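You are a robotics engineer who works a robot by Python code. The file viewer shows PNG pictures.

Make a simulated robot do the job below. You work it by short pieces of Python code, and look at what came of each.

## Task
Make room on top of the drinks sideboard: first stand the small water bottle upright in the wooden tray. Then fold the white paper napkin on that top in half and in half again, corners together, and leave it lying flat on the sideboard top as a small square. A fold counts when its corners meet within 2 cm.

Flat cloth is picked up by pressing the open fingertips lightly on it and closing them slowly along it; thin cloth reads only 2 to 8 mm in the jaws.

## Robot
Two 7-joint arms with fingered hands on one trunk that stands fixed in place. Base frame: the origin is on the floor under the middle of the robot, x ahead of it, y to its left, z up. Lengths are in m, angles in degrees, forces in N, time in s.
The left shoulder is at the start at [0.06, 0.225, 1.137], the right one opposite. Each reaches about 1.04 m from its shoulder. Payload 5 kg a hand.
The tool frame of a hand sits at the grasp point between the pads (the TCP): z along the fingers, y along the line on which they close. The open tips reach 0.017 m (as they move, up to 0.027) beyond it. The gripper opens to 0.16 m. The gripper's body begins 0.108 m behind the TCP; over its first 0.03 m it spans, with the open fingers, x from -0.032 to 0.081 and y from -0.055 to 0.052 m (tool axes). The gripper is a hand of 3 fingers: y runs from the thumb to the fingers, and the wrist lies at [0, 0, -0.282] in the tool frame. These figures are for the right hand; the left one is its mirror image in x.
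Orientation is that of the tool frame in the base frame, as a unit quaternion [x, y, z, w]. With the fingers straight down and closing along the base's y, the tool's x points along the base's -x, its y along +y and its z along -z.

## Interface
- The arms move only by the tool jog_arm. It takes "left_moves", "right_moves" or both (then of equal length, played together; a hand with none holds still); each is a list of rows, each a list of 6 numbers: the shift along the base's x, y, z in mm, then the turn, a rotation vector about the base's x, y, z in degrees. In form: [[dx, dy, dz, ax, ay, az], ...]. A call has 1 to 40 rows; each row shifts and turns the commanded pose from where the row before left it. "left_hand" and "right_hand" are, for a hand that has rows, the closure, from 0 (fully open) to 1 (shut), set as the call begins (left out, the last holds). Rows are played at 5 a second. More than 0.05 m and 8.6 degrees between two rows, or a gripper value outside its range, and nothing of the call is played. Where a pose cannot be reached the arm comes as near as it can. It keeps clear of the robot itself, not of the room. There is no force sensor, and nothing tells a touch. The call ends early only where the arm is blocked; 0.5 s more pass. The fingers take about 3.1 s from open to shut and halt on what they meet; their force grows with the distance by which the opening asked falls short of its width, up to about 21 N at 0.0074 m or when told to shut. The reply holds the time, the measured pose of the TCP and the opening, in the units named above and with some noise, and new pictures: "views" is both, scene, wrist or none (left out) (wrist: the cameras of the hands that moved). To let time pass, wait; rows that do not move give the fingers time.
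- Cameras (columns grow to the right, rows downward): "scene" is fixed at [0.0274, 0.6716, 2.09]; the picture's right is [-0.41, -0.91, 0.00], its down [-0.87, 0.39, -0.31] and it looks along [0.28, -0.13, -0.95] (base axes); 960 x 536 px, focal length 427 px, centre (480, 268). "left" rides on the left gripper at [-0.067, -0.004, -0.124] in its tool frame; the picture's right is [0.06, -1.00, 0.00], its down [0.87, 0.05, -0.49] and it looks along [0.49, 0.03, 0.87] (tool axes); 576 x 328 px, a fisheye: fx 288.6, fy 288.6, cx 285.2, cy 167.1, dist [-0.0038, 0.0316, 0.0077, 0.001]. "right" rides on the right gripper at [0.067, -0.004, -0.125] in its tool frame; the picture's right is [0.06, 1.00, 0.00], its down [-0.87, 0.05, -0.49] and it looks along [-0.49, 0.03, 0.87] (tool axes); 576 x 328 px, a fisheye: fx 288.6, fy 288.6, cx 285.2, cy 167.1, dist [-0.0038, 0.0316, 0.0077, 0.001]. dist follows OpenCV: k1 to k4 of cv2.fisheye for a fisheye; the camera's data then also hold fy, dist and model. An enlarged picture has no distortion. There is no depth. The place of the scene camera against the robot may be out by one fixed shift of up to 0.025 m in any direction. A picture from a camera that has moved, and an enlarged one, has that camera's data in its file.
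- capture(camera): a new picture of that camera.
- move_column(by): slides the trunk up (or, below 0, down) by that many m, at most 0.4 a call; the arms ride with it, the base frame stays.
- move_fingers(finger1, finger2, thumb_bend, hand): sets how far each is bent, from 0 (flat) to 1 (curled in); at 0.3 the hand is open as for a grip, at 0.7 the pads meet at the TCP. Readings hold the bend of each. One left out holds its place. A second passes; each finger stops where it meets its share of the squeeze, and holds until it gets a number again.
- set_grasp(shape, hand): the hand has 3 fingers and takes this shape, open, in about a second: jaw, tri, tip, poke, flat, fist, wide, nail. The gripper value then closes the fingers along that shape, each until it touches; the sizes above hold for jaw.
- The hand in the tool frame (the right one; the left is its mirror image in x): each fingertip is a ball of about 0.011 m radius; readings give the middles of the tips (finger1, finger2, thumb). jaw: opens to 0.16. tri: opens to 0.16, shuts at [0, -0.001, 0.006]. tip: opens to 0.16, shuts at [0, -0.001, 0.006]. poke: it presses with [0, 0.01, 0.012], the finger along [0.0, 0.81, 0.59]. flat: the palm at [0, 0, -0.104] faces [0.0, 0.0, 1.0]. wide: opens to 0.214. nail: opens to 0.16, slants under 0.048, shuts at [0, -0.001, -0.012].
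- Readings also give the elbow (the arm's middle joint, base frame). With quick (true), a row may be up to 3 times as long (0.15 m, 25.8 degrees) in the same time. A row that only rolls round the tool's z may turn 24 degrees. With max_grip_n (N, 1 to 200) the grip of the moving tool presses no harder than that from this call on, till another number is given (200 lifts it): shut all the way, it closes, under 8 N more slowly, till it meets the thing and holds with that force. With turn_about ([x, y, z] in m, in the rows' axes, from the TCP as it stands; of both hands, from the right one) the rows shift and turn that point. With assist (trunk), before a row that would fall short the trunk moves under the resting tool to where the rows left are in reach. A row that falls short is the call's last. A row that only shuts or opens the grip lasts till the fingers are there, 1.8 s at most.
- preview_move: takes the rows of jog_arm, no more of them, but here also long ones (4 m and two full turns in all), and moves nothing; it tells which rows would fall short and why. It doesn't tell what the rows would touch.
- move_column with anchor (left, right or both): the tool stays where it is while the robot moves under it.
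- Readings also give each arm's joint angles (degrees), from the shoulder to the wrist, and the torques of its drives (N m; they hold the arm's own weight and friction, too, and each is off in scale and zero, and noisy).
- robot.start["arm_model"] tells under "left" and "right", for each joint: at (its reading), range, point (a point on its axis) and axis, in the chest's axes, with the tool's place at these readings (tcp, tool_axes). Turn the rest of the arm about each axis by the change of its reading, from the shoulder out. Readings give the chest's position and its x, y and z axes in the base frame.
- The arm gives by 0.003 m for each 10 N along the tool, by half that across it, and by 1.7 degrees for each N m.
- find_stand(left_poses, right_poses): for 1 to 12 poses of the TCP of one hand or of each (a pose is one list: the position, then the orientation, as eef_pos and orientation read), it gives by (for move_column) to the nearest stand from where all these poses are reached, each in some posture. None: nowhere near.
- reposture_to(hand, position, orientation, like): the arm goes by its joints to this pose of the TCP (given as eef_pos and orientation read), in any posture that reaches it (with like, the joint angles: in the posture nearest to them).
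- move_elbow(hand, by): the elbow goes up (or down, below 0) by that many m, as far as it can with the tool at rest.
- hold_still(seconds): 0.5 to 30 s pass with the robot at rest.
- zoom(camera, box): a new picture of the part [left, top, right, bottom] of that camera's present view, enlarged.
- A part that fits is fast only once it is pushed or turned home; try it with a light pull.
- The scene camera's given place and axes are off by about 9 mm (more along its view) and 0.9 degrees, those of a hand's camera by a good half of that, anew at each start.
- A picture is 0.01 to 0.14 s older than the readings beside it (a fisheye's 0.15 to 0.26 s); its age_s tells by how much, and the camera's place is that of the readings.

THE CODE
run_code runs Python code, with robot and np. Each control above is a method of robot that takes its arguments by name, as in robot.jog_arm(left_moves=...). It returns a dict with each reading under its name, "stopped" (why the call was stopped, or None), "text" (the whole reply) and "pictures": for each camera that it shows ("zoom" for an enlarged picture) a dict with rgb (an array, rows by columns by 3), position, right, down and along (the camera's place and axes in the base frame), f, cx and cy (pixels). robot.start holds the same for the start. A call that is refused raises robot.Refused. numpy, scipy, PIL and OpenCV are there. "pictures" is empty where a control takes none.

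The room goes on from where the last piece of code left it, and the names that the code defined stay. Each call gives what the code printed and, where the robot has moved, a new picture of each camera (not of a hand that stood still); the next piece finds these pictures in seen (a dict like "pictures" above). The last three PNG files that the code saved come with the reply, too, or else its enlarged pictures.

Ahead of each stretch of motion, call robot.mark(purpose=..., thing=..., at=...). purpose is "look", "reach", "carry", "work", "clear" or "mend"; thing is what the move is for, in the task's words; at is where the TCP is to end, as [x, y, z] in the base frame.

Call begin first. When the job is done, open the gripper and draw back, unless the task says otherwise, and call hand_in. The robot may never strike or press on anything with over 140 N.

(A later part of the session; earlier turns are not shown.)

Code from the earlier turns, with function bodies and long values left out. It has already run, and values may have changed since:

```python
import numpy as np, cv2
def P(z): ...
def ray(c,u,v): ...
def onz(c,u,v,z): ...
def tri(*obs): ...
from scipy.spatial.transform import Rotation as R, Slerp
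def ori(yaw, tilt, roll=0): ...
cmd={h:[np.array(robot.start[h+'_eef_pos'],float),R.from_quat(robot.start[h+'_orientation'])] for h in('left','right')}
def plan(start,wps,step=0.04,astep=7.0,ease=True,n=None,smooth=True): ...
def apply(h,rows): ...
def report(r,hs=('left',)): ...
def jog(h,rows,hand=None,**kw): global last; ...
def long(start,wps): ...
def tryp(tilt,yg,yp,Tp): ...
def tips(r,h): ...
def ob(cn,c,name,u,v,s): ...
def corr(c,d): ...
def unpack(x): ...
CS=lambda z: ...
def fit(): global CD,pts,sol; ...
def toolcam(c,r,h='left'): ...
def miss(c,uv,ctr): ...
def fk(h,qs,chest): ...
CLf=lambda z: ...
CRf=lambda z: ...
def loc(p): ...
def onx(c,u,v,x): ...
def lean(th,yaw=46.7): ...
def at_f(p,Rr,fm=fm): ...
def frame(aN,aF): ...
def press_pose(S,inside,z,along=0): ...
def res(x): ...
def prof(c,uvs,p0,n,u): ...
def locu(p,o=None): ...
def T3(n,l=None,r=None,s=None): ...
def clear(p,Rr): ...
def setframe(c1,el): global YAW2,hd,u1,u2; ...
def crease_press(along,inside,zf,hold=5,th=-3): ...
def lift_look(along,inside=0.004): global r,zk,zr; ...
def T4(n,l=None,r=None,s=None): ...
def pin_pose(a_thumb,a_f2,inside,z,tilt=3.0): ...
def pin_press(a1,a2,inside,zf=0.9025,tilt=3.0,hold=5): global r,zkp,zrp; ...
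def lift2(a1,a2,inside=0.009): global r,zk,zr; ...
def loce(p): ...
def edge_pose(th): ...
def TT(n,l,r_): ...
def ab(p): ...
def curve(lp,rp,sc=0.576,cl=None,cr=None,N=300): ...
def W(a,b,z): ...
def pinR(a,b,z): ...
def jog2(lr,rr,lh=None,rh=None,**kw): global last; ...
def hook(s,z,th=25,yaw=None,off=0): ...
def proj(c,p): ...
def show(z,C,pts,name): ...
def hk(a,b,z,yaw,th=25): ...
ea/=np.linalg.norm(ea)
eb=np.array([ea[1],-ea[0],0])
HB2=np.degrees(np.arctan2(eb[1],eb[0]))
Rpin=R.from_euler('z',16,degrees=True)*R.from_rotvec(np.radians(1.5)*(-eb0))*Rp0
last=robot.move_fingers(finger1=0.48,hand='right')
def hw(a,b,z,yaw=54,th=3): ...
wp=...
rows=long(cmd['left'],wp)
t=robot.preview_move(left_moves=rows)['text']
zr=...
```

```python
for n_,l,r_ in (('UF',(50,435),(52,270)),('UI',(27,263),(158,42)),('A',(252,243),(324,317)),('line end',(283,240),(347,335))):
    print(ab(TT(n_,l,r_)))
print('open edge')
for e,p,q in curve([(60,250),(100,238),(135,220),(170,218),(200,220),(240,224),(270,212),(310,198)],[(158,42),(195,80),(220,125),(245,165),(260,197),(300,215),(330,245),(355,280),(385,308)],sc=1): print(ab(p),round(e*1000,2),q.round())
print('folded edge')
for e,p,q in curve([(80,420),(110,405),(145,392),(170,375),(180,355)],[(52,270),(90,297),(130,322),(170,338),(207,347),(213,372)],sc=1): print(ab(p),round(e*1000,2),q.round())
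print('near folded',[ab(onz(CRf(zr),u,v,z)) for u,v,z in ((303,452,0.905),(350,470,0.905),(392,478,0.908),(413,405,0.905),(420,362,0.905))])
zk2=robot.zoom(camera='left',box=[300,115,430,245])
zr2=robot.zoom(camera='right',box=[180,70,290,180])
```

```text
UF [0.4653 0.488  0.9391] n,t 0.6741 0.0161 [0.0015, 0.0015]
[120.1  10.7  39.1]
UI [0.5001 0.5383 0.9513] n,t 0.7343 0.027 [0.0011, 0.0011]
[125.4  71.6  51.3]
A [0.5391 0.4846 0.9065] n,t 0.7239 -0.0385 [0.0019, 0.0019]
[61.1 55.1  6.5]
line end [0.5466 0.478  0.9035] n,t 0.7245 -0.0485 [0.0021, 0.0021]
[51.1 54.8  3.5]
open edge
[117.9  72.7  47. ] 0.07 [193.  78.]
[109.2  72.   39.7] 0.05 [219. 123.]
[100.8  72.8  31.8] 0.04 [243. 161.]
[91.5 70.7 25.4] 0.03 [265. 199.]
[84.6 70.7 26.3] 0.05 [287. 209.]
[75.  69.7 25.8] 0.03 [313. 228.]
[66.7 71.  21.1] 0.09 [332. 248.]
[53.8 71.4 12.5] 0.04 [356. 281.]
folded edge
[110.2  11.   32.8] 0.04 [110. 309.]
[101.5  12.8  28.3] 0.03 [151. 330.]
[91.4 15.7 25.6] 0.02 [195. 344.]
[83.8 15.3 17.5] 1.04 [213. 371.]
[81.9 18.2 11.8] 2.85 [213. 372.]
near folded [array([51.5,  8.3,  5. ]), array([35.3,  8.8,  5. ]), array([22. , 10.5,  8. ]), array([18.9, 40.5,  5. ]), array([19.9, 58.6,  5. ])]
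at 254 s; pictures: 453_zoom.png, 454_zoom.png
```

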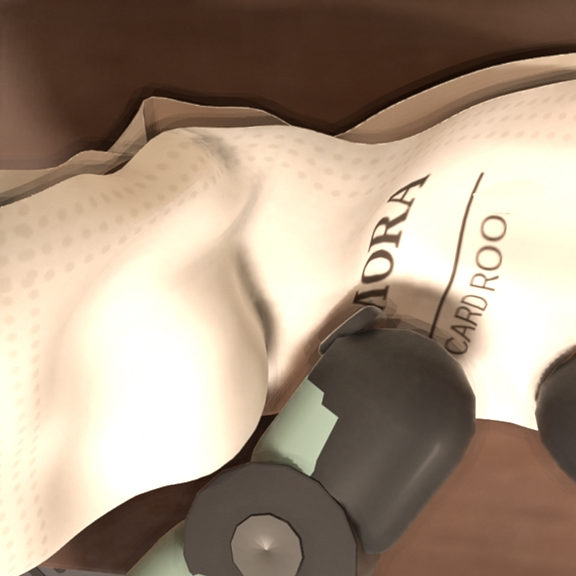

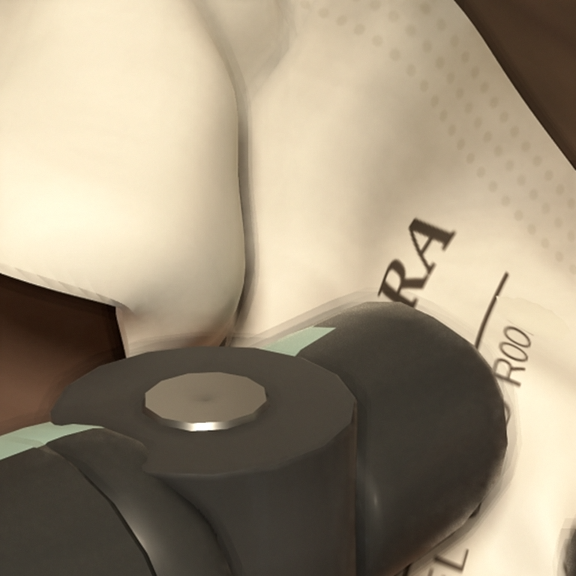

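```python
Rv=ori(HB2+6,70,180-10)
pv_=W(62,-85,48)
c0=cmd['right'][0].copy()
rowsR=[[0]*6]*2+plan(cmd['right'],[(c0+[0,0,0.012]-0.004*eb,Rpin),(c0+[0,0,0.024]-0.035*eb,Slerp([0,1],R.concatenate([Rpin,Rv]))(0.2)),(pv_,Rv)],step=0.016,astep=6)
cl=cmd['left'][0].copy()
tg=(W(75,44,92),ori(HB2,0))
rowsL=plan(cmd['left'],[(cl+[0,0,0.045],cmd['left'][1]),(cl+[0,0,0.068]-0.006*ea,lean(2,53)),tg],n=len(rowsR)+2)
n=len(rowsL);rowsR=rowsR+[[0]*6]*2
t=robot.preview_move(left_moves=rowsL,right_moves=rowsR)['text'];print(n,t[:500])
s_=[cmd['left'][0].copy(),cmd['right'][0].copy()]
for a,b in zip(rowsL,rowsR):
    s_[0]=s_[0]+np.array(a[:3])/1000;s_[1]=s_[1]+np.array(b[:3])/1000;print(ab(s_[0]),ab(s_[1]))
```

```text
14 every row is in reach
left fingertips at the last pose, as now bent (base frame): [[0.462, 0.553, 0.988], [0.442, 0.53, 0.988], [0.593, 0.426, 0.989]]
right fingertips at the last pose, as now bent (base frame): [[0.499, 0.361, 0.968], [0.465, 0.369, 0.934], [0.439, 0.388, 0.943]]
[122.4  57.7  23.1] [44.4 19.2 17.7]
[122.4  57.7  30.1] [44.4 19.2 17.7]
[122.4  57.7  39.4] [44.4 18.1 23.2]
[122.4  57.7  48.6] [44.3 13.6 31.4]
[122.4  57.7  57.8] [43.9  0.9 37.7]
[122.4  57.7  67. ] [ 44.2 -14.4  41.4]
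[120.7  57.7  78. ] [ 46.  -27.9  43.5]
[117.6  57.7  86.6] [ 48.5 -41.6  45.3]
[113.6  57.2  88.9] [ 51.8 -55.5  46.7]
[107.3  55.5  90.2] [ 56.1 -69.5  47.6]
[98.8 52.6 91.2] [ 60. -80.  48.]
[88.3 48.9 91.8] [ 62. -85.  48.]
[79.4 45.6 92. ] [ 62. -85.  48.]
[75. 44. 92.] [ 62. -85.  48.]
at 254 s; pictures: scene
```

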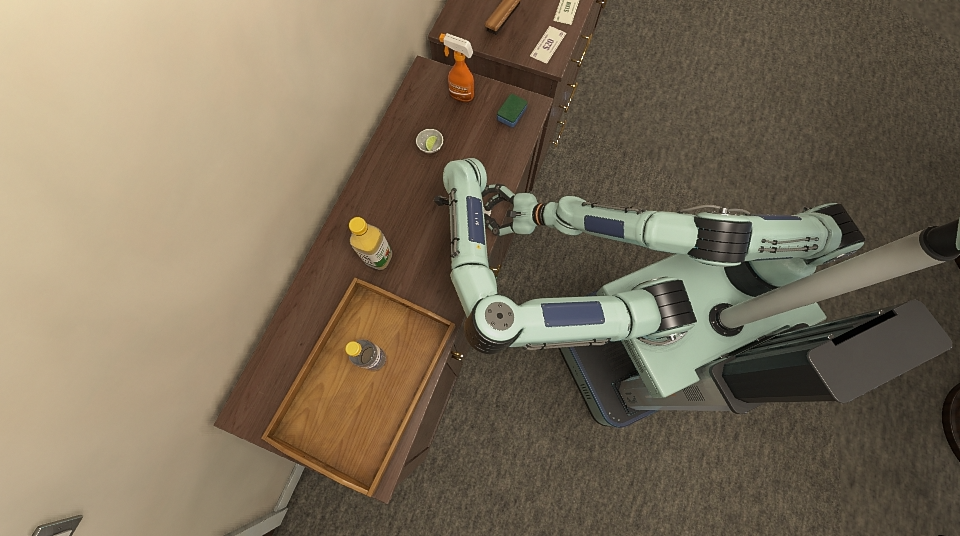

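```python
robot.mark(purpose='mend',thing='white paper napkin',at=[float(x) for x in tg[0]])
r=jog2(rowsL,rowsR,views='wrist')
zk=robot.zoom(camera='left',box=[180,0,390,210])
zr=robot.zoom(camera='right',box=[180,0,380,160])
```

```text
t 257.6 stopped None chest [-0.0007, 0.0012, 1.1372]
left pos [0.5212 0.4849 0.9949] err mm [-0.1 -0.   2.9] ang [-0.1  -0.05  0.23] open 0.16 bend [0.3, 0.3, 0.29]
  tips [[-0.0153, 0.0901, 0.006], [0.015, 0.0913, 0.0053], [-0.0002, -0.0922, 0.005]]
  q [74.6, 50.5, 85.8, 99.7, -103.8, 106.6, 128.9] tau [-4.87, -33.12, 14.13, -3.62, 0.02, 0.17, 0.07] elbow [0.1813, 0.5811, 1.2763]
right pos [0.4497 0.3783 0.9473] err mm [ 0.7  1.  -0.7] ang [0.06 0.03 0.19] open 0.0581 bend [0.48, 0.68, 0.68]
  tips [[0.0146, 0.054, 0.0066], [-0.015, 0.0137, 0.0059], [0.0005, -0.017, 0.0049]]
  q [-85.5, 74.8, -35.7, 117.0, 14.2, -65.4, 127.5] tau [-4.51, -24.33, -6.51, -3.91, 0.82, -0.99, 0.06] elbow [0.1156, 0.1181, 1.3442]
at 258 s; pictures: scene, right, left, 458_zoom.png, 459_zoom.png
```

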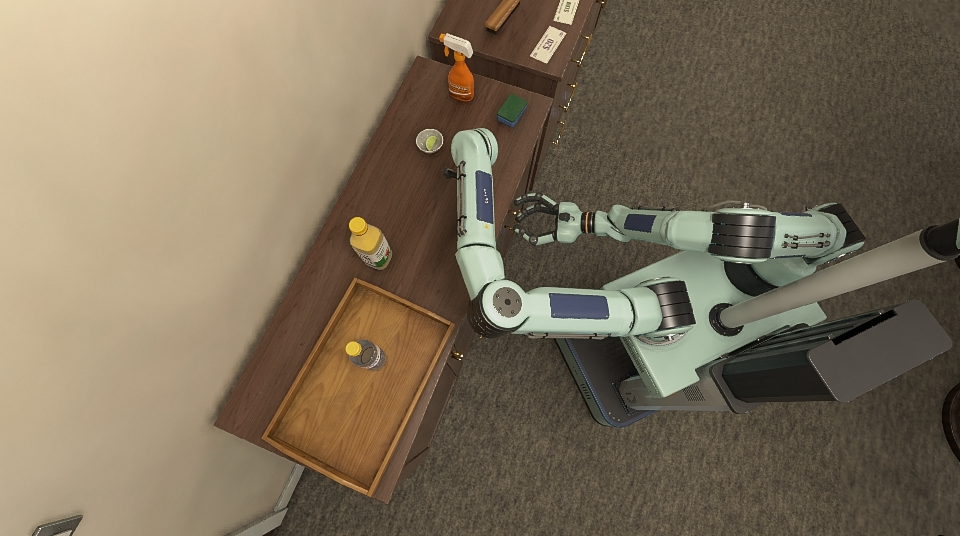

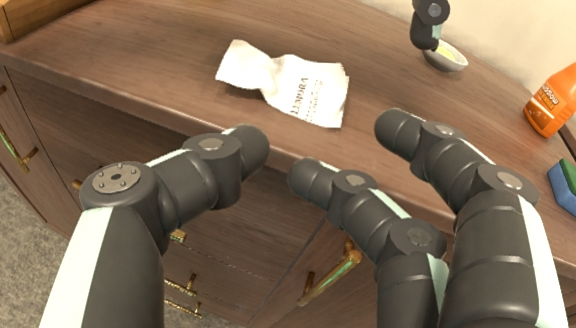

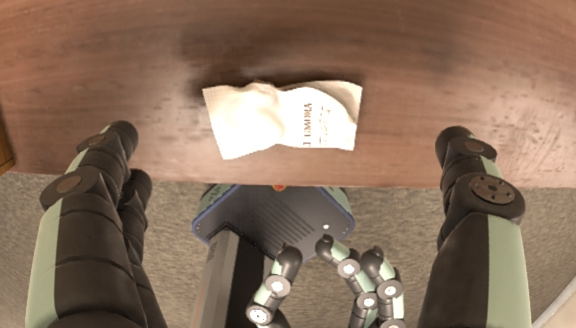

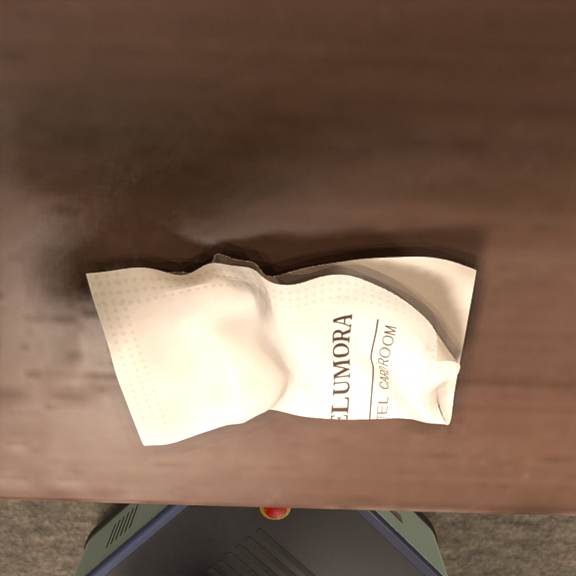

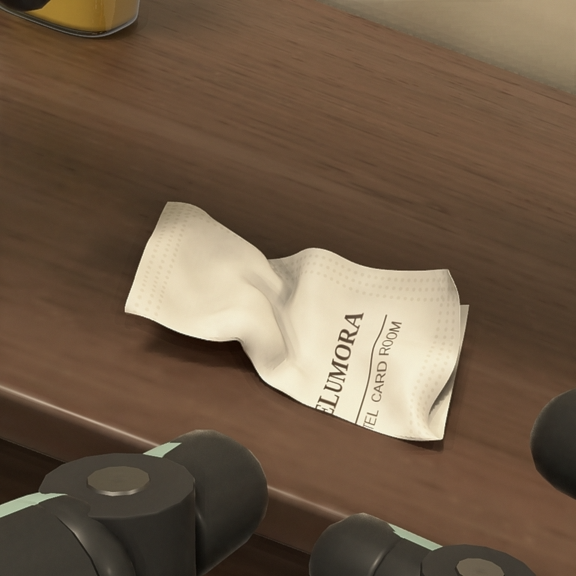

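```python
Q={}
for n_,l,r_ in (('UF',(144,446),(125,311)),('UI',(87,273),(167,202)),('LF',(450,424),(442,440)),('LOb',(476,269),(468,305)),('A',(352,316),(363,314)),('line end',(378,320),(387,315)),('M',(397,326),(402,322))):
    Q[n_]=TT(n_,l,r_);print(ab(Q[n_]))
print('ear tip on ray',[(ab(onz(CRf(zr),449,269,z)),proj(CLf(zk),onz(CRf(zr),449,269,z)).round()) for z in (0.92,0.925,0.93,0.935)])
print('open edge')
for e,p,q in curve([(130,268),(175,273),(215,262),(250,268),(285,285),(330,275),(370,283),(405,303),(430,330)],[(167,202),(190,204),(215,222),(250,243),(270,260),(290,255),(312,248),(335,253),(360,266),(400,270),(449,269)],sc=1): print(ab(p),round(e*1000,2),q.round())
print('folded edge')
for e,p,q in curve([(170,444),(205,433),(243,423),(270,410),(300,417),(335,420),(375,420),(415,421)],[(125,311),(150,318),(180,333),(210,341),(238,341),(250,362),(265,382),(290,397),(320,411),(360,426),(400,438),(442,440)],sc=1): print(ab(p),round(e*1000,2),q.round())
zk2=robot.zoom(camera='left',box=[300,70,380,155])
zr2=robot.zoom(camera='right',box=[295,55,365,135])
```

```text
UF [0.4588 0.4915 0.919 ] n,t 0.672 0.0231 [0.0003, 0.0003]
[127.3   9.2  19. ]
UI [0.4922 0.5401 0.9271] n,t 0.7299 0.0339 [0.0003, 0.0003]
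[132.6  67.9  27.1]
LF [0.538  0.4209 0.9082] n,t 0.678 -0.0828 [0.0028, 0.0028]
[21.3  5.4  8.2]
LOb [0.5743 0.4645 0.9255] n,t 0.7345 -0.0776 [0.0027, 0.0027]
[21.2 62.1 25.5]
A [0.5388 0.4766 0.9183] n,t 0.718 -0.044 [0.002, 0.002]
[56.2 48.8 18.3]
line end [0.5443 0.4709 0.9211] n,t 0.7179 -0.0519 [0.0024, 0.0024]
[48.3 47.9 21.1]
M [0.5473 0.4657 0.9213] n,t 0.7163 -0.0577 [0.0024, 0.0024]
[42.7 45.8 21.3]
ear tip on ray [(array([25.2, 97.2, 20. ]), array([477., 130.])), (array([26.6, 86.8, 25. ]), array([473., 175.])), (array([27.9, 76.4, 30. ]), array([470., 220.])), (array([29.3, 66. , 35. ]), array([466., 265.]))]
open edge
[120.2  68.6  26.9] 0.06 [202. 213.]
[108.4  66.   24.6] 0.03 [230. 231.]
[97.4 67.4 19.9] 0.03 [259. 251.]
[87.4 65.5 21.7] 0.04 [285. 256.]
[77.6 62.1 29.6] 0.04 [313. 248.]
[65.1 63.9 28.5] 0.09 [347. 259.]
[54.2 61.4 30. ] 0.05 [377. 268.]
[45.  56.5 34.5] 0.09 [404. 270.]
[39.  50.3 39.9] 0.04 [424. 270.]
folded edge
[118.9   9.3  19. ] 0.03 [150. 318.]
[107.4  11.   15.6] 0.01 [186. 335.]
[94.3 14.1 15.8] 0.07 [228. 341.]
[85.5 15.2  8.9] 0.07 [252. 364.]
[75.6 10.4  5.8] 0.04 [276. 388.]
[63.5  8.1  4.7] 0.07 [308. 406.]
[49.4  6.9  4. ] 0.03 [348. 422.]
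[35.6  5.9  4.4] 0.04 [388. 434.]
at 258 s; pictures: 461_zoom.png, 462_zoom.png
```

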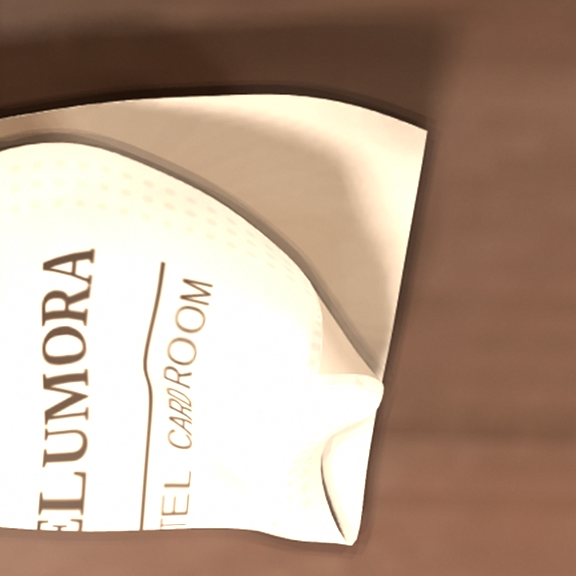

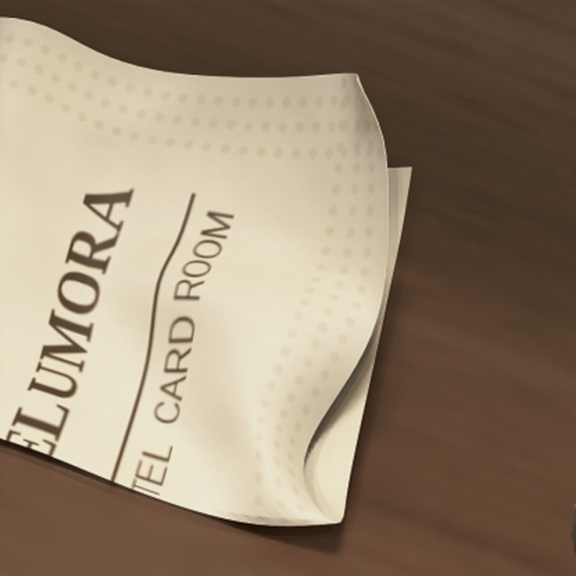

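```python
def fy(v): return 0.080*(1-v)+0.0105
YF=HB2-1.0
def fpose(a,b,z,v,th,yaw=None): return at_f(W(a,b,z),lean(th,YF if yaw is None else yaw),np.array([0,fy(v),0.0068]))
V0=0.46
tg=fpose(88,39,10.5,V0,-1.5)
wp=[fpose(88,39,z,V0,-1.5) for z in (70,48)]
rows=plan(cmd['left'],wp,n=7,ease=False)+long(wp[-1],[fpose(88,39,z,V0,-1.5) for z in (40,32,25,19,14,11.5,10.5)])
t=robot.preview_move(left_moves=rows)['text'];print(t[:200])
if t.startswith('every'):
    robot.mark(purpose='mend',thing='white paper napkin',at=[float(x) for x in tg[0]])
    r=jog('left',rows,hand=V0,views='wrist')
    print([ab(x) for x in tips(last,'left')])
    zk=robot.zoom(camera='left',box=[90,40,430,260])
    zr=robot.zoom(camera='right',box=[200,0,400,160])
```

```text
every row is in reach
left fingertips at the last pose, as now bent (base frame): [[0.49, 0.524, 0.912], [0.47, 0.501, 0.912], [0.619, 0.394, 0.918]]
t 260.7 stopped None chest [-0.0008, 0.0011, 1.1371]
left pos [0.5496 0.4513 0.9216] err mm [ 0.9 -3.2  2.9] ang [-0.03  0.04  0.1 ] open 0.0866 bend [0.49, 0.48, 0.48]
  tips [[-0.0157, 0.0536, 0.0052], [0.015, 0.0543, 0.0068], [-0.0005, -0.0546, 0.0054]]
  q [70.2, 58.4, 81.0, 101.1, -109.1, 101.4, 135.7] tau [-5.66, -31.35, 12.9, -1.34, 0.21, 0.12, 0.11] elbow [0.2134, 0.5875, 1.2219]
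[array([85. , 52.7, 15. ]), array([86.1, 22. , 13.4]), array([-23. ,  35.8,  17.6])]
at 261 s; pictures: scene, left, 465_zoom.png, 466_zoom.png
```

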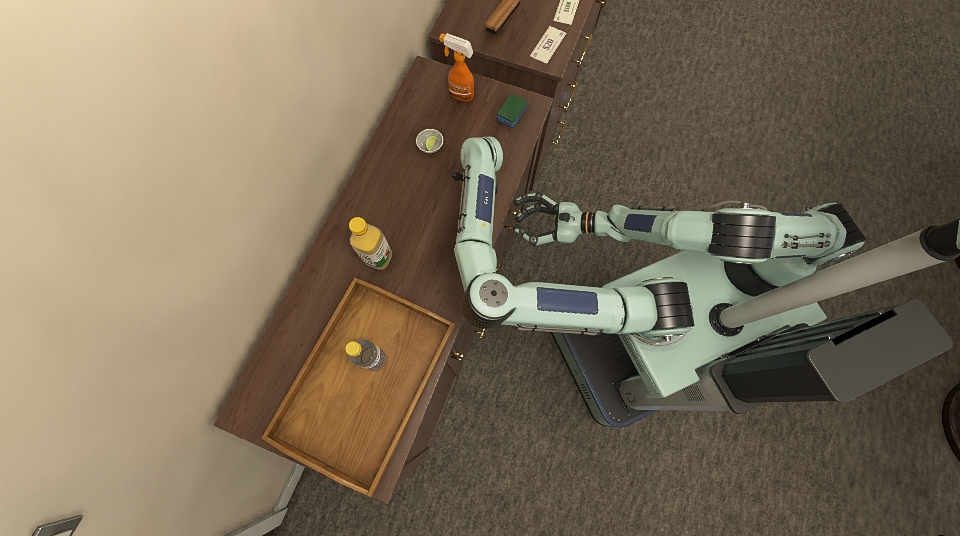

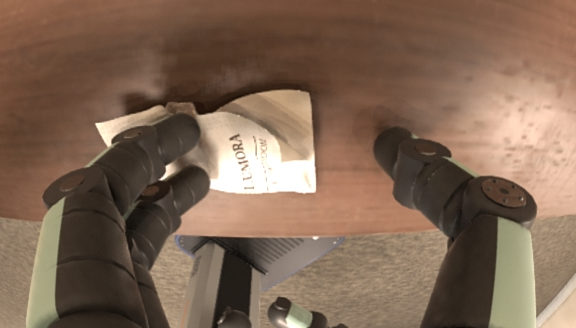

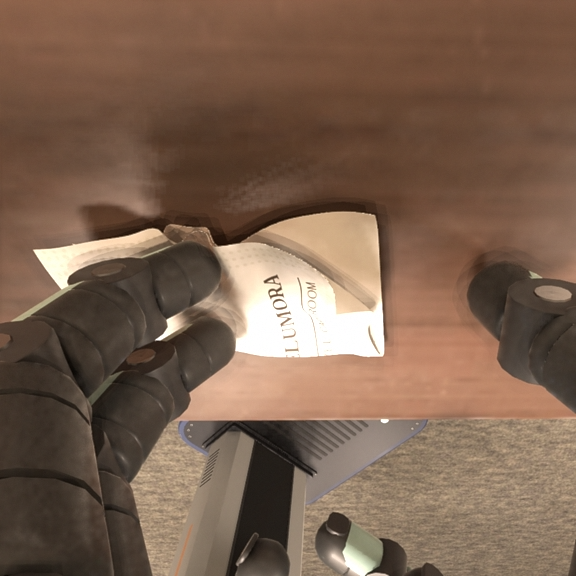

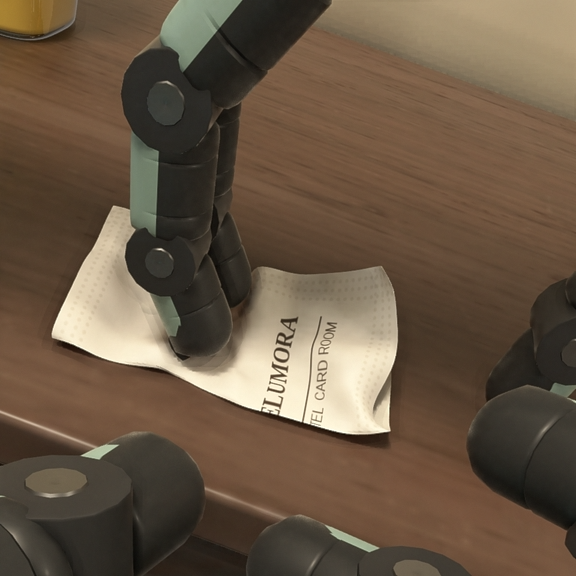

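```python
for n_,l,r_ in (('LF',(383,356),(389,433)),('UI',(33,250),(113,206)),('A',(277,275),(298,317)),('line end',(298,277),(322,317)),('M',(315,283),(337,323)),('E',(288,357),(263,411))):
    Q[n_]=TT(n_,l,r_);print(ab(Q[n_]))
print('LOb ray',[ab(onz(CLf(zk),376,213,z)) for z in (0.91,0.92,0.93)],'UF ray',[ab(onz(CRf(zr),52,337,z)) for z in (0.905,0.91,0.915)])
tl=tips(last,'left');print([proj(CRf(zr),x).round() for x in tl],[proj(CLf(zk),x).round() for x in tl])
zk2=robot.zoom(camera='left',box=[180,75,330,205])
zr2=robot.zoom(camera='right',box=[265,55,345,135])
```

```text
LF [0.5427 0.4221 0.9102] n,t 0.6822 -0.0853 [0.0026, 0.0026]
[18.4  9.3 10.2]
UI [0.4958 0.5388 0.9259] n,t 0.7316 0.0304 [0.0016, 0.0016]
[129.   69.2  25.9]
A [0.5406 0.4783 0.9167] n,t 0.7205 -0.0441 [0.0012, 0.0012]
[55.9 51.2 16.7]
line end [0.5465 0.4732 0.9196] n,t 0.721 -0.0518 [0.0016, 0.0016]
[48.1 51.1 19.6]
M [0.5492 0.4678 0.9204] n,t 0.7191 -0.0576 [0.0017, 0.0017]
[42.6 48.6 20.4]
E [0.5115 0.448  0.9046] n,t 0.6785 -0.0449 [0.0013, 0.0013]
[59.   9.3  4.6]
LOb ray [array([22. , 67.9, 10. ]), array([23. , 70.5, 20. ]), array([23.9, 73.1, 30. ])] UF ray [array([132.2,  14.2,   5. ]), array([129.8,   7.7,  10. ]), array([127.4,   1.1,  15. ])]
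[array([217., 294.]), array([194., 343.]), array([506., 402.])] [array([196., 276.]), array([215., 348.]), array([507., 298.])]
at 261 s; pictures: 468_zoom.png, 469_zoom.png
```

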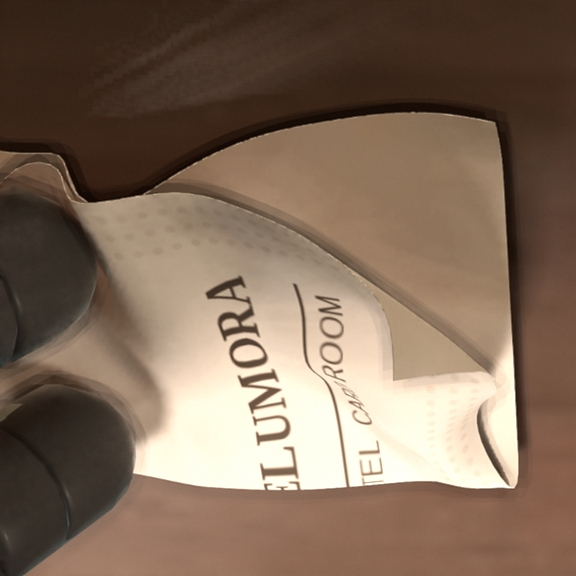

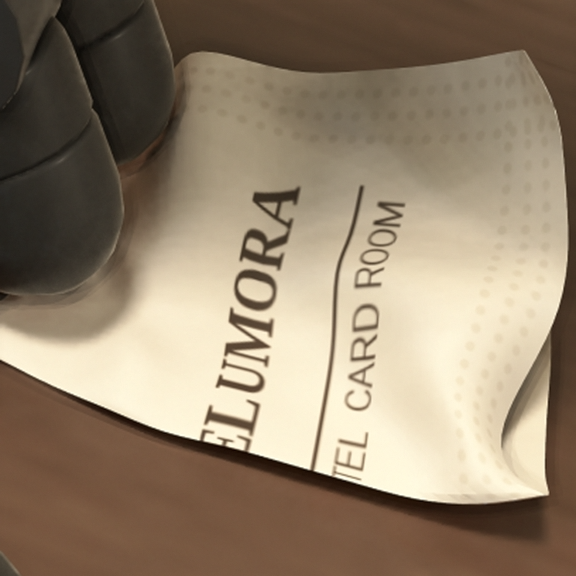

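```python
print([ab(onz(CLf(zk2),u,v,0.912)) for u,v in ((517,480),(513,370),(510,300),(505,220))])
FA,FB,FZ=88,39,10.5
def close_to(v0,v1,th0,th1,extra=0,a0=None,a1=None,z0=None,z1=None,**kw):
    n=max(1,int(np.ceil(abs(v1-v0)*15.5)));N=n+extra;wp=[]
    a0=FA if a0 is None else a0;a1=a0 if a1 is None else a1;z0=FZ if z0 is None else z0;z1=z0 if z1 is None else z1
    for i in range(1,N+1):
        v=v0+np.sign(v1-v0)*min(abs(v1-v0),i/15.5);k=i/N
        wp.append(fpose(a0+(a1-a0)*k,FB,z0+(z1-z0)*k,v,th0+(th1-th0)*k))
    return jog('left',long(cmd['left'],wp),hand=v1,**kw)
robot.mark(purpose='work',thing='white paper napkin',at=[float(x) for x in fpose(FA,FB,FZ,0.94,-30)[0]])
r=close_to(V0,0.66,-1.5,1.8,views='wrist')
print([ab(x) for x in tips(last,'left')])
zk=robot.zoom(camera='left',box=[170,70,400,240])
zr=robot.zoom(camera='right',box=[240,30,380,150])
```

```text
[array([21.1, 12.6, 12. ]), array([21.2, 31.8, 12. ]), array([21.4, 42.9, 12. ]), array([21.7, 54.6, 12. ])]
t 262.1 stopped None chest [-0.0001, -0.0005, 1.135]
left pos [0.5378 0.4644 0.9191] err mm [ 1.  -0.3  3. ] ang [-0.05  0.03  0.31] open 0.0446 bend [0.6, 0.6, 0.6]
  tips [[-0.0148, 0.0308, 0.0048], [0.0156, 0.0309, 0.0051], [-0.0001, -0.0286, 0.0031]]
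  q [69.9, 57.1, 79.4, 101.1, -109.9, 103.6, 134.5] tau [-6.06, -32.84, 13.67, -2.83, 0.03, 0.19, -0.03] elbow [0.2119, 0.5846, 1.2278]
[array([80. , 53.9, 15.3]), array([80.4, 23.5, 15. ]), array([20.7, 38.5, 15.1])]
at 263 s; pictures: scene, left, 471_zoom.png, 472_zoom.png
```

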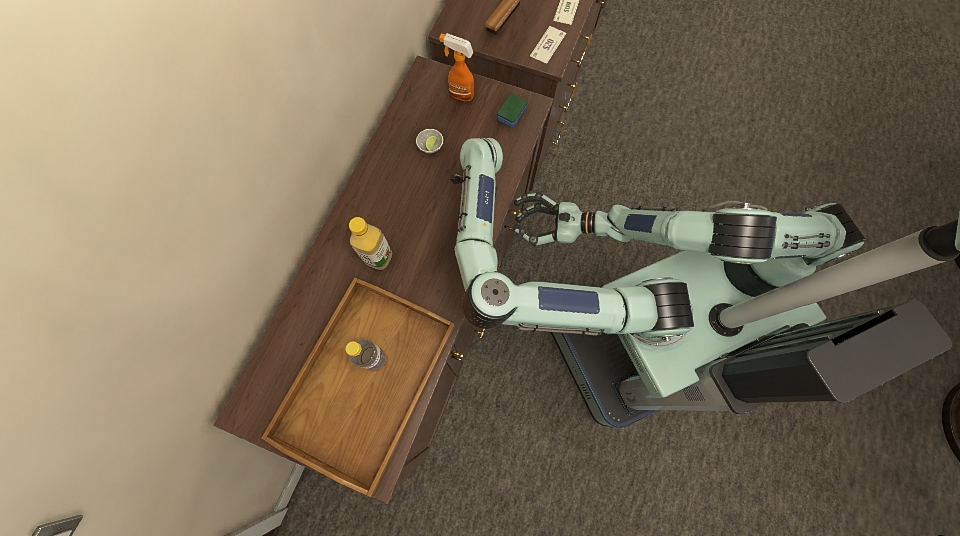

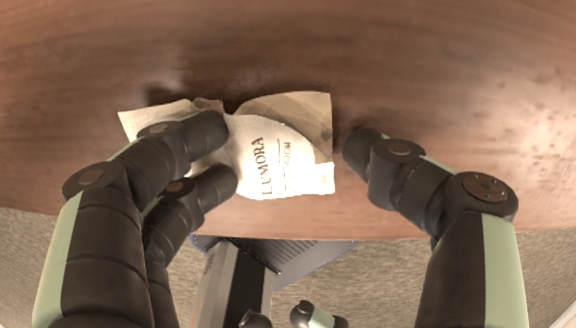

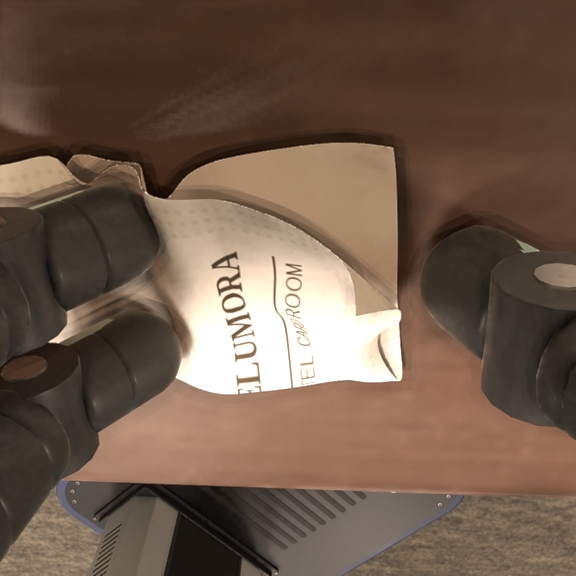

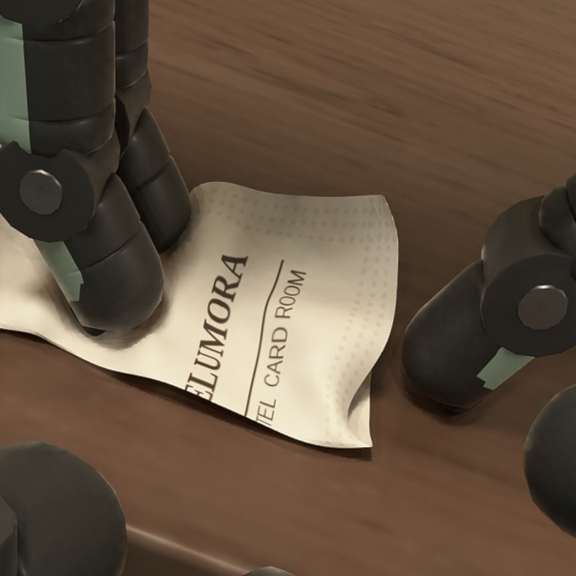

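```python
last=robot.capture(camera='left')
print([k for k in last.keys()][:12])
if 'left_eef_pos' in last:
    report(last);print([ab(x) for x in tips(last,'left')])
for n_,l,r_ in (('LF',(401,380),(372,447)),('A',(235,253),(246,255)),('line end',(273,257),(283,261)),('M',(302,264),(305,272)),('E',(240,394),(188,392))):
    Q[n_]=TT(n_,l,r_);print(ab(Q[n_]))
print([ab(onz(CLf(zk),u,v,0.912)) for u,v in ((401,380),(399,310),(398,250),(394,147))])
print('thumb',ab(TT('th',(476,281),(446,362))),'f2',ab(TT('f2',(133,358),(120,290))))
```

```text
['stopped', 'text', 'taken', 'pictures']
LF [0.5363 0.4253 0.9078] n,t 0.68 -0.0785 [0.0028, 0.0028]
[25.4  7.7  7.8]
A [0.5347 0.4808 0.9193] n,t 0.7181 -0.0381 [0.0015, 0.0015]
[62.1 49.4 19.3]
line end [0.5405 0.475  0.9209] n,t 0.7181 -0.0463 [0.0019, 0.0019]
[53.9 48.6 20.9]
M [0.5437 0.4699 0.9209] n,t 0.7167 -0.0522 [0.0019, 0.0019]
[48.2 46.8 20.9]
E [0.5044 0.4509 0.909 ] n,t 0.6755 -0.0378 [0.0018, 0.0018]
[66.3  7.   9. ]
[array([28.8, 11.2, 12. ]), array([29.4, 30.2, 12. ]), array([29.7, 44.9, 12. ]), array([30.7, 67. , 12. ])]
th [0.5661 0.439  0.9144] n,t 0.7107 -0.0899 [0.0021, 0.0021]
f2 [0.4993 0.4779 0.9174] n,t 0.691 -0.0151 [0.0024, 0.0024]
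thumb [11.2 37.3 14.4] f2 [87.5 24.6 17.4]
at 263 s; pictures: none, as the robot has not moved
```

```python
robot.mark(purpose='mend',thing='white paper napkin',at=[float(x) for x in W(73,38,18)])
c0=cmd['left'][0].copy()
r=jog('left',[[0,0,7,0,0,0],[0,0,11,0,0,0],[0,0,10,0,0,0]])
last=robot.move_fingers(finger1=0.62,finger2=0.62,thumb_bend=0.42,hand='left');report(last);print([ab(x) for x in tips(last,'left')])
zk=robot.zoom(camera='left',box=[130,40,400,240])
zr=robot.zoom(camera='right',box=[200,10,380,150])
```

```text
t 263.6 stopped None chest [-0.0002, -0.0006, 1.135]
left pos [0.5369 0.4649 0.9446] err mm [0.1 0.2 0.5] ang [-0.05  0.03  0.31] open 0.0545 bend [0.56, 0.56, 0.56]
  tips [[-0.0162, 0.0383, 0.006], [0.0142, 0.038, 0.0072], [0.0002, -0.0397, 0.0042]]
  q [69.6, 54.5, 80.5, 100.1, -107.6, 104.9, 132.9] tau [-6.15, -33.36, 14.02, -3.51, 0.06, 0.24, -0.02] elbow [0.207, 0.58, 1.2479]
t 264.5 stopped None chest [-0.0002, -0.0006, 1.135]
left pos [0.5376 0.4636 0.9458] err mm [ 0.8 -1.1  1.7] ang [-0.05  0.03  0.31] open 0.0811 bend [0.62, 0.62, 0.44]
  tips [[-0.015, 0.0268, 0.0061], [0.0153, 0.0272, 0.0062], [0.0004, -0.0672, 0.0046]]
  q [69.6, 54.4, 80.5, 100.2, -107.5, 104.9, 133.0] tau [-5.74, -33.77, 14.22, -3.06, 0.02, 0.18, 0.01] elbow [0.212, 0.5812, 1.2501]
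[array([75.6, 53.3, 40.5]), array([76.4, 23. , 40.5]), array([-18.2,  36.8,  39.1])]
at 265 s; pictures: scene, left, 477_zoom.png, 478_zoom.png
```

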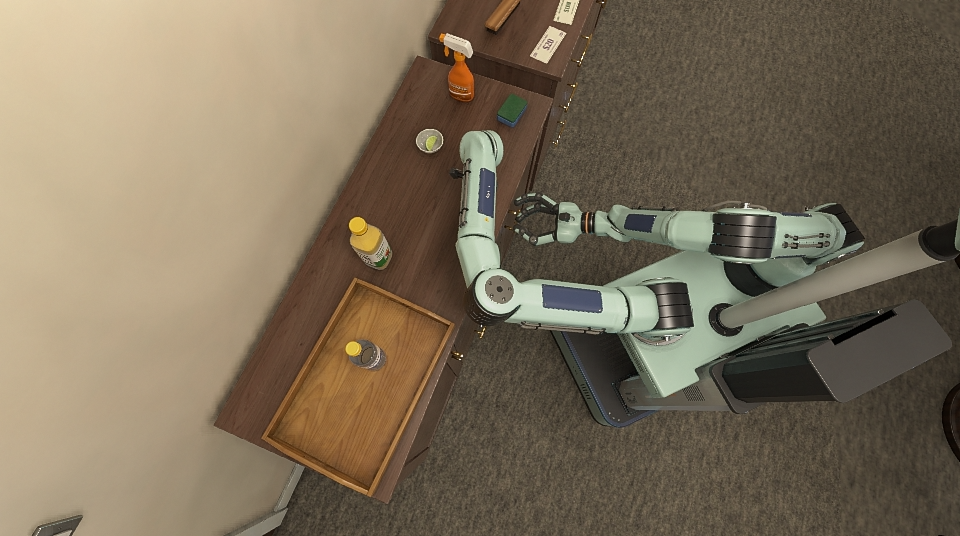

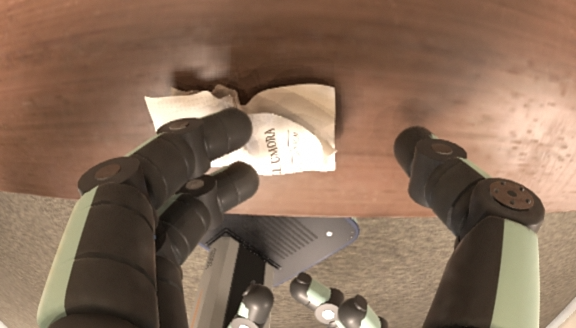

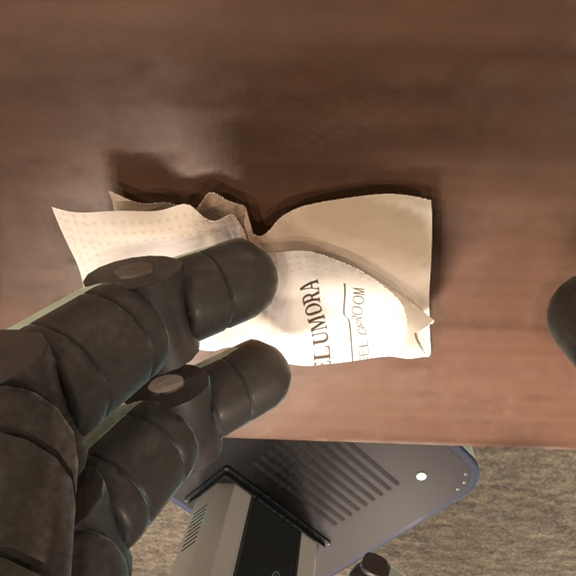

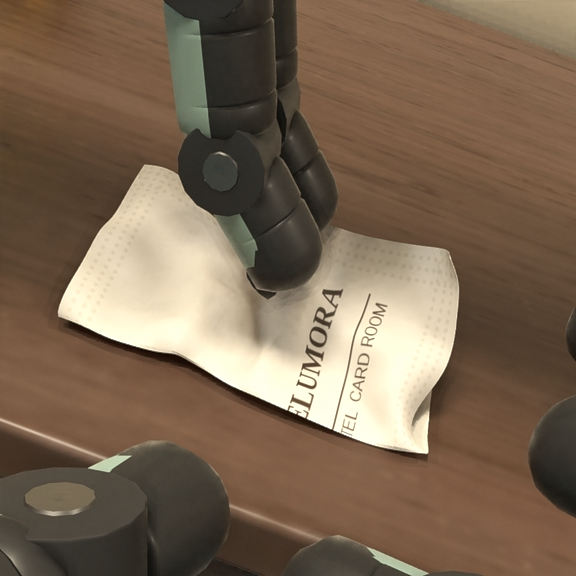

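```python
for n_,l,r_ in (('LF',(430,356),(427,453)),('UI',(52,208),(144,165)),('A',(316,280),(342,290)),('line end',(346,283),(371,294)),('M',(363,288),(386,305)),('E',(315,365),(289,409))):
    Q[n_]=TT(n_,l,r_);print(ab(Q[n_]))
print('UF',[ab(onz(CRf(zr),58,315,z)) for z in (0.905,0.91,0.915)])
for n_,uv in (('LOb',(432,200)),('UO',(110,192)),('CO',(213,192)),('notch',(258,235))):
    print(n_,[ab(onz(CLf(zk),*uv,z)) for z in (0.902,0.91,0.92)])
print('ear',[(ab(onz(CRf(zr),447,249,z)),proj(CLf(zk),onz(CRf(zr),447,249,z)).round()) for z in (0.93,0.935,0.94,0.945)])
zk2=robot.zoom(camera='left',box=[140,60,280,160])
```

```text
LF [0.5408 0.4226 0.906 ] n,t 0.6812 -0.0836 [0.0023, 0.0023]
[20.2  8.5  6. ]
UI [0.5019 0.5396 0.9317] n,t 0.7365 0.0267 [0.0011, 0.0011]
[124.8  73.7  31.7]
A [0.538  0.4756 0.926 ] n,t 0.7167 -0.0441 [0.0014, 0.0014]
[56.2 47.5 26. ]
line end [0.5441 0.4696 0.9278] n,t 0.7168 -0.0527 [0.0015, 0.0015]
[47.7 46.8 27.8]
M [0.5465 0.4647 0.927 ] n,t 0.715 -0.0578 [0.0017, 0.0017]
[42.7 44.5 27. ]
E [0.5089 0.4489 0.9075] n,t 0.6773 -0.0424 [0.0013, 0.0013]
[61.6  8.4  7.5]
UF [array([134.6,  22.9,   5. ]), array([132.2,  16.1,  10. ]), array([129.7,   9.3,  15. ])]
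LOb [array([22.1, 62. ,  2. ]), array([23.1, 64. , 10. ]), array([24.4, 66.5, 20. ])]
UO [array([121.2,  71. ,   2. ]), array([117.4,  72.6,  10. ]), array([112.7,  74.6,  20. ])]
CO [array([89.1, 68.9,  2. ]), array([86.9, 70.6, 10. ]), array([84.1, 72.6, 20. ])]
notch [array([77.2, 54.5,  2. ]), array([75.6, 56.9, 10. ]), array([73.5, 59.9, 20. ])]
ear [(array([24.5, 84.9, 30. ]), array([438., 133.])), (array([26. , 74.1, 35. ]), array([433., 184.])), (array([27.5, 63.3, 40. ]), array([429., 234.])), (array([29. , 52.6, 45. ]), array([425., 283.]))]
at 265 s; pictures: 480_zoom.png
```

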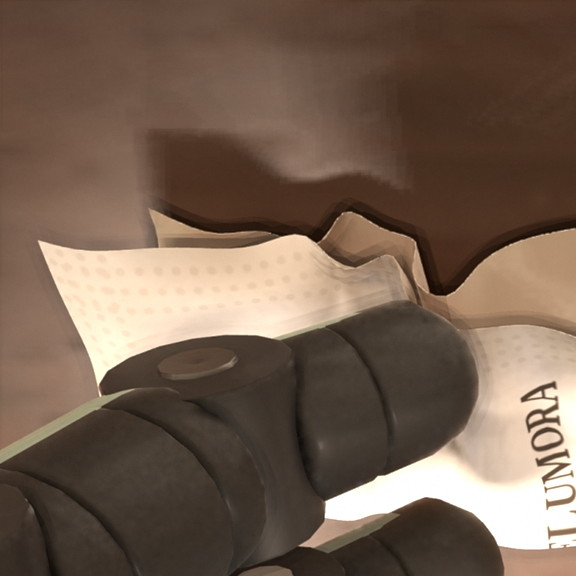

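```python
fo=np.array([0,0.027,0.0061])
def fp(a,b,z,th,yaw=None,tilt=0,fo_=None):
    y=YF if yaw is None else yaw
    Rr=R.from_rotvec(np.radians(tilt)*ea)*lean(th,y)
    return at_f(W(a,b,z),Rr,fo if fo_ is None else fo_)
wp=[fp(*x) for x in ((82,38,41,1.5),(90,38,39,1.5),(93,38,33,1.5),(93.5,38.5,26,1.5),(93.5,39,20,1.5),(93.5,39,15,1.5),(93.5,39,12.5,1.5),(93.5,39,12,1.5))]
robot.mark(purpose='mend',thing='white paper napkin',at=[float(x) for x in wp[-1][0]])
r=jog('left',long(cmd['left'],wp),views='wrist');print([ab(x) for x in tips(last,'left')])
zk=robot.zoom(camera='left',box=[130,40,400,240])
zr=robot.zoom(camera='right',box=[200,10,380,150])
```

```text
t 266.4 stopped None chest [-0.0002, 0.0011, 1.1366]
left pos [0.5259 0.4738 0.921 ] err mm [ 1.4 -1.4  3.6] ang [ 0.04 -0.05  0.35] open 0.0812 bend [0.62, 0.62, 0.44]
  tips [[-0.015, 0.0268, 0.0061], [0.0155, 0.0263, 0.0066], [0.0004, -0.0672, 0.0046]]
  q [72.5, 56.6, 80.4, 102.7, -109.3, 102.6, 134.2] tau [-5.74, -32.14, 13.41, -2.15, -0.04, 0.01, 0.07] elbow [0.2006, 0.5944, 1.229]
[array([91.1, 53.7, 15.6]), array([91. , 23.2, 15.1]), array([-2.7, 37.2, 14.7])]
at 267 s; pictures: scene, left, 482_zoom.png, 483_zoom.png
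```

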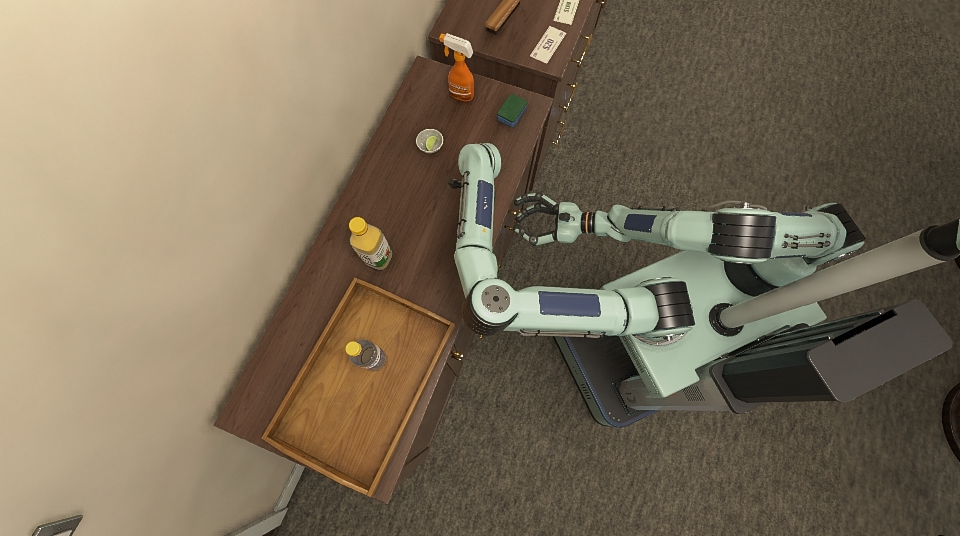

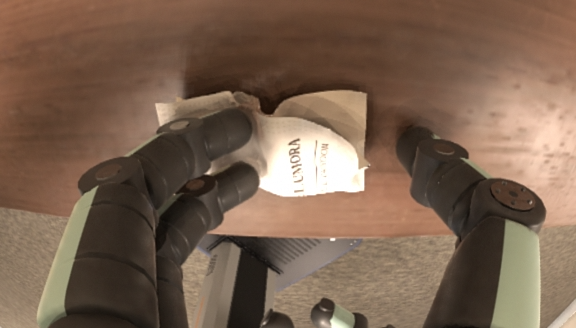

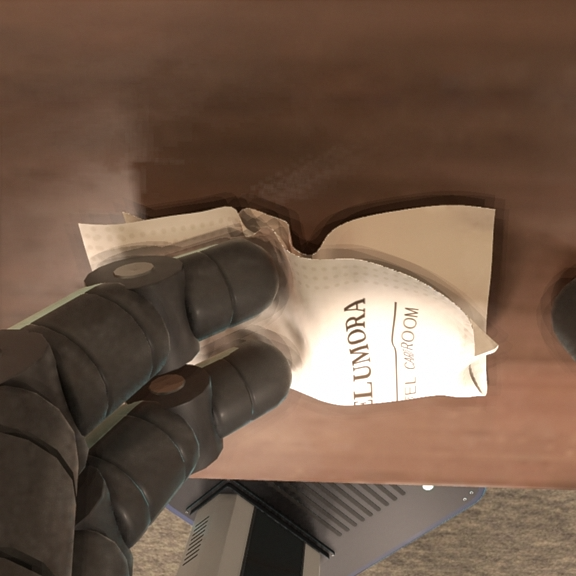

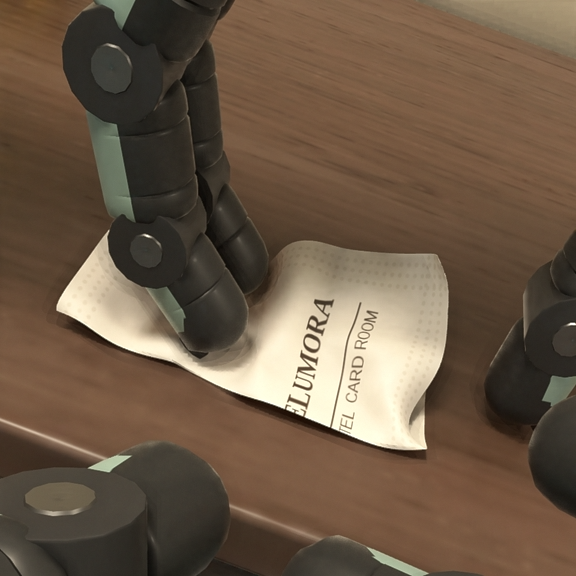

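```python
f2R=np.array([-0.015,0.0137,0.006])
def rp(a,b,z,Rr=None): return at_f(W(a,b,z),Rv if Rr is None else Rr,f2R)
print([ab(x) for x in tips(last,'right')])
wp=[rp(40,-45,27),rp(32,-16,15),rp(31,-7,11)]
rows=plan(cmd['right'],wp,step=0.014)
t=robot.preview_move(right_moves=rows)['text'];print(len(rows),t[:200])
if t.startswith('every'):
    robot.mark(purpose='mend',thing='white paper napkin',at=[float(x) for x in wp[-1][0]])
    r=jog('right',rows,hand=0.96,views='wrist');print([ab(x) for x in tips(last,'right')])
    zk=robot.zoom(camera='left',box=[250,100,430,280])
    zr=robot.zoom(camera='right',box=[200,30,400,230])
```

```text
[array([ 13.3, -64.1,  67.4]), array([ 46.3, -80.8,  33.7]), array([ 79.3, -81.9,  43.4])]
8 every row is in reach
right fingertips at the last pose, as now bent (base frame): [[0.559, 0.409, 0.944], [0.523, 0.417, 0.91], [0.497, 0.438, 0.919]]
t 268.6 stopped None chest [-0.0002, 0.001, 1.1369]
right pos [0.5103 0.426  0.9244] err mm [ 1.9  0.7 -0.3] ang [ 0.02 -0.06  0.32] open 0.0072 bend [0.68, 0.69, 0.68]
  tips [[0.016, 0.0143, 0.0076], [-0.0159, 0.0123, 0.006], [-0.0007, -0.015, 0.0051]]
  q [-79.8, 81.5, -36.5, 101.5, 8.8, -57.4, 128.0] tau [-4.45, -24.87, -6.36, -4.11, 0.58, -0.44, 0.09] elbow [0.1543, 0.1347, 1.2954]
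[array([36.1,  6.2, 39. ]), array([31.2, -5.7,  9.7]), array([60.8, -6.3, 19.6])]
at 269 s; pictures: scene, right, 487_zoom.png, 488_zoom.png
```

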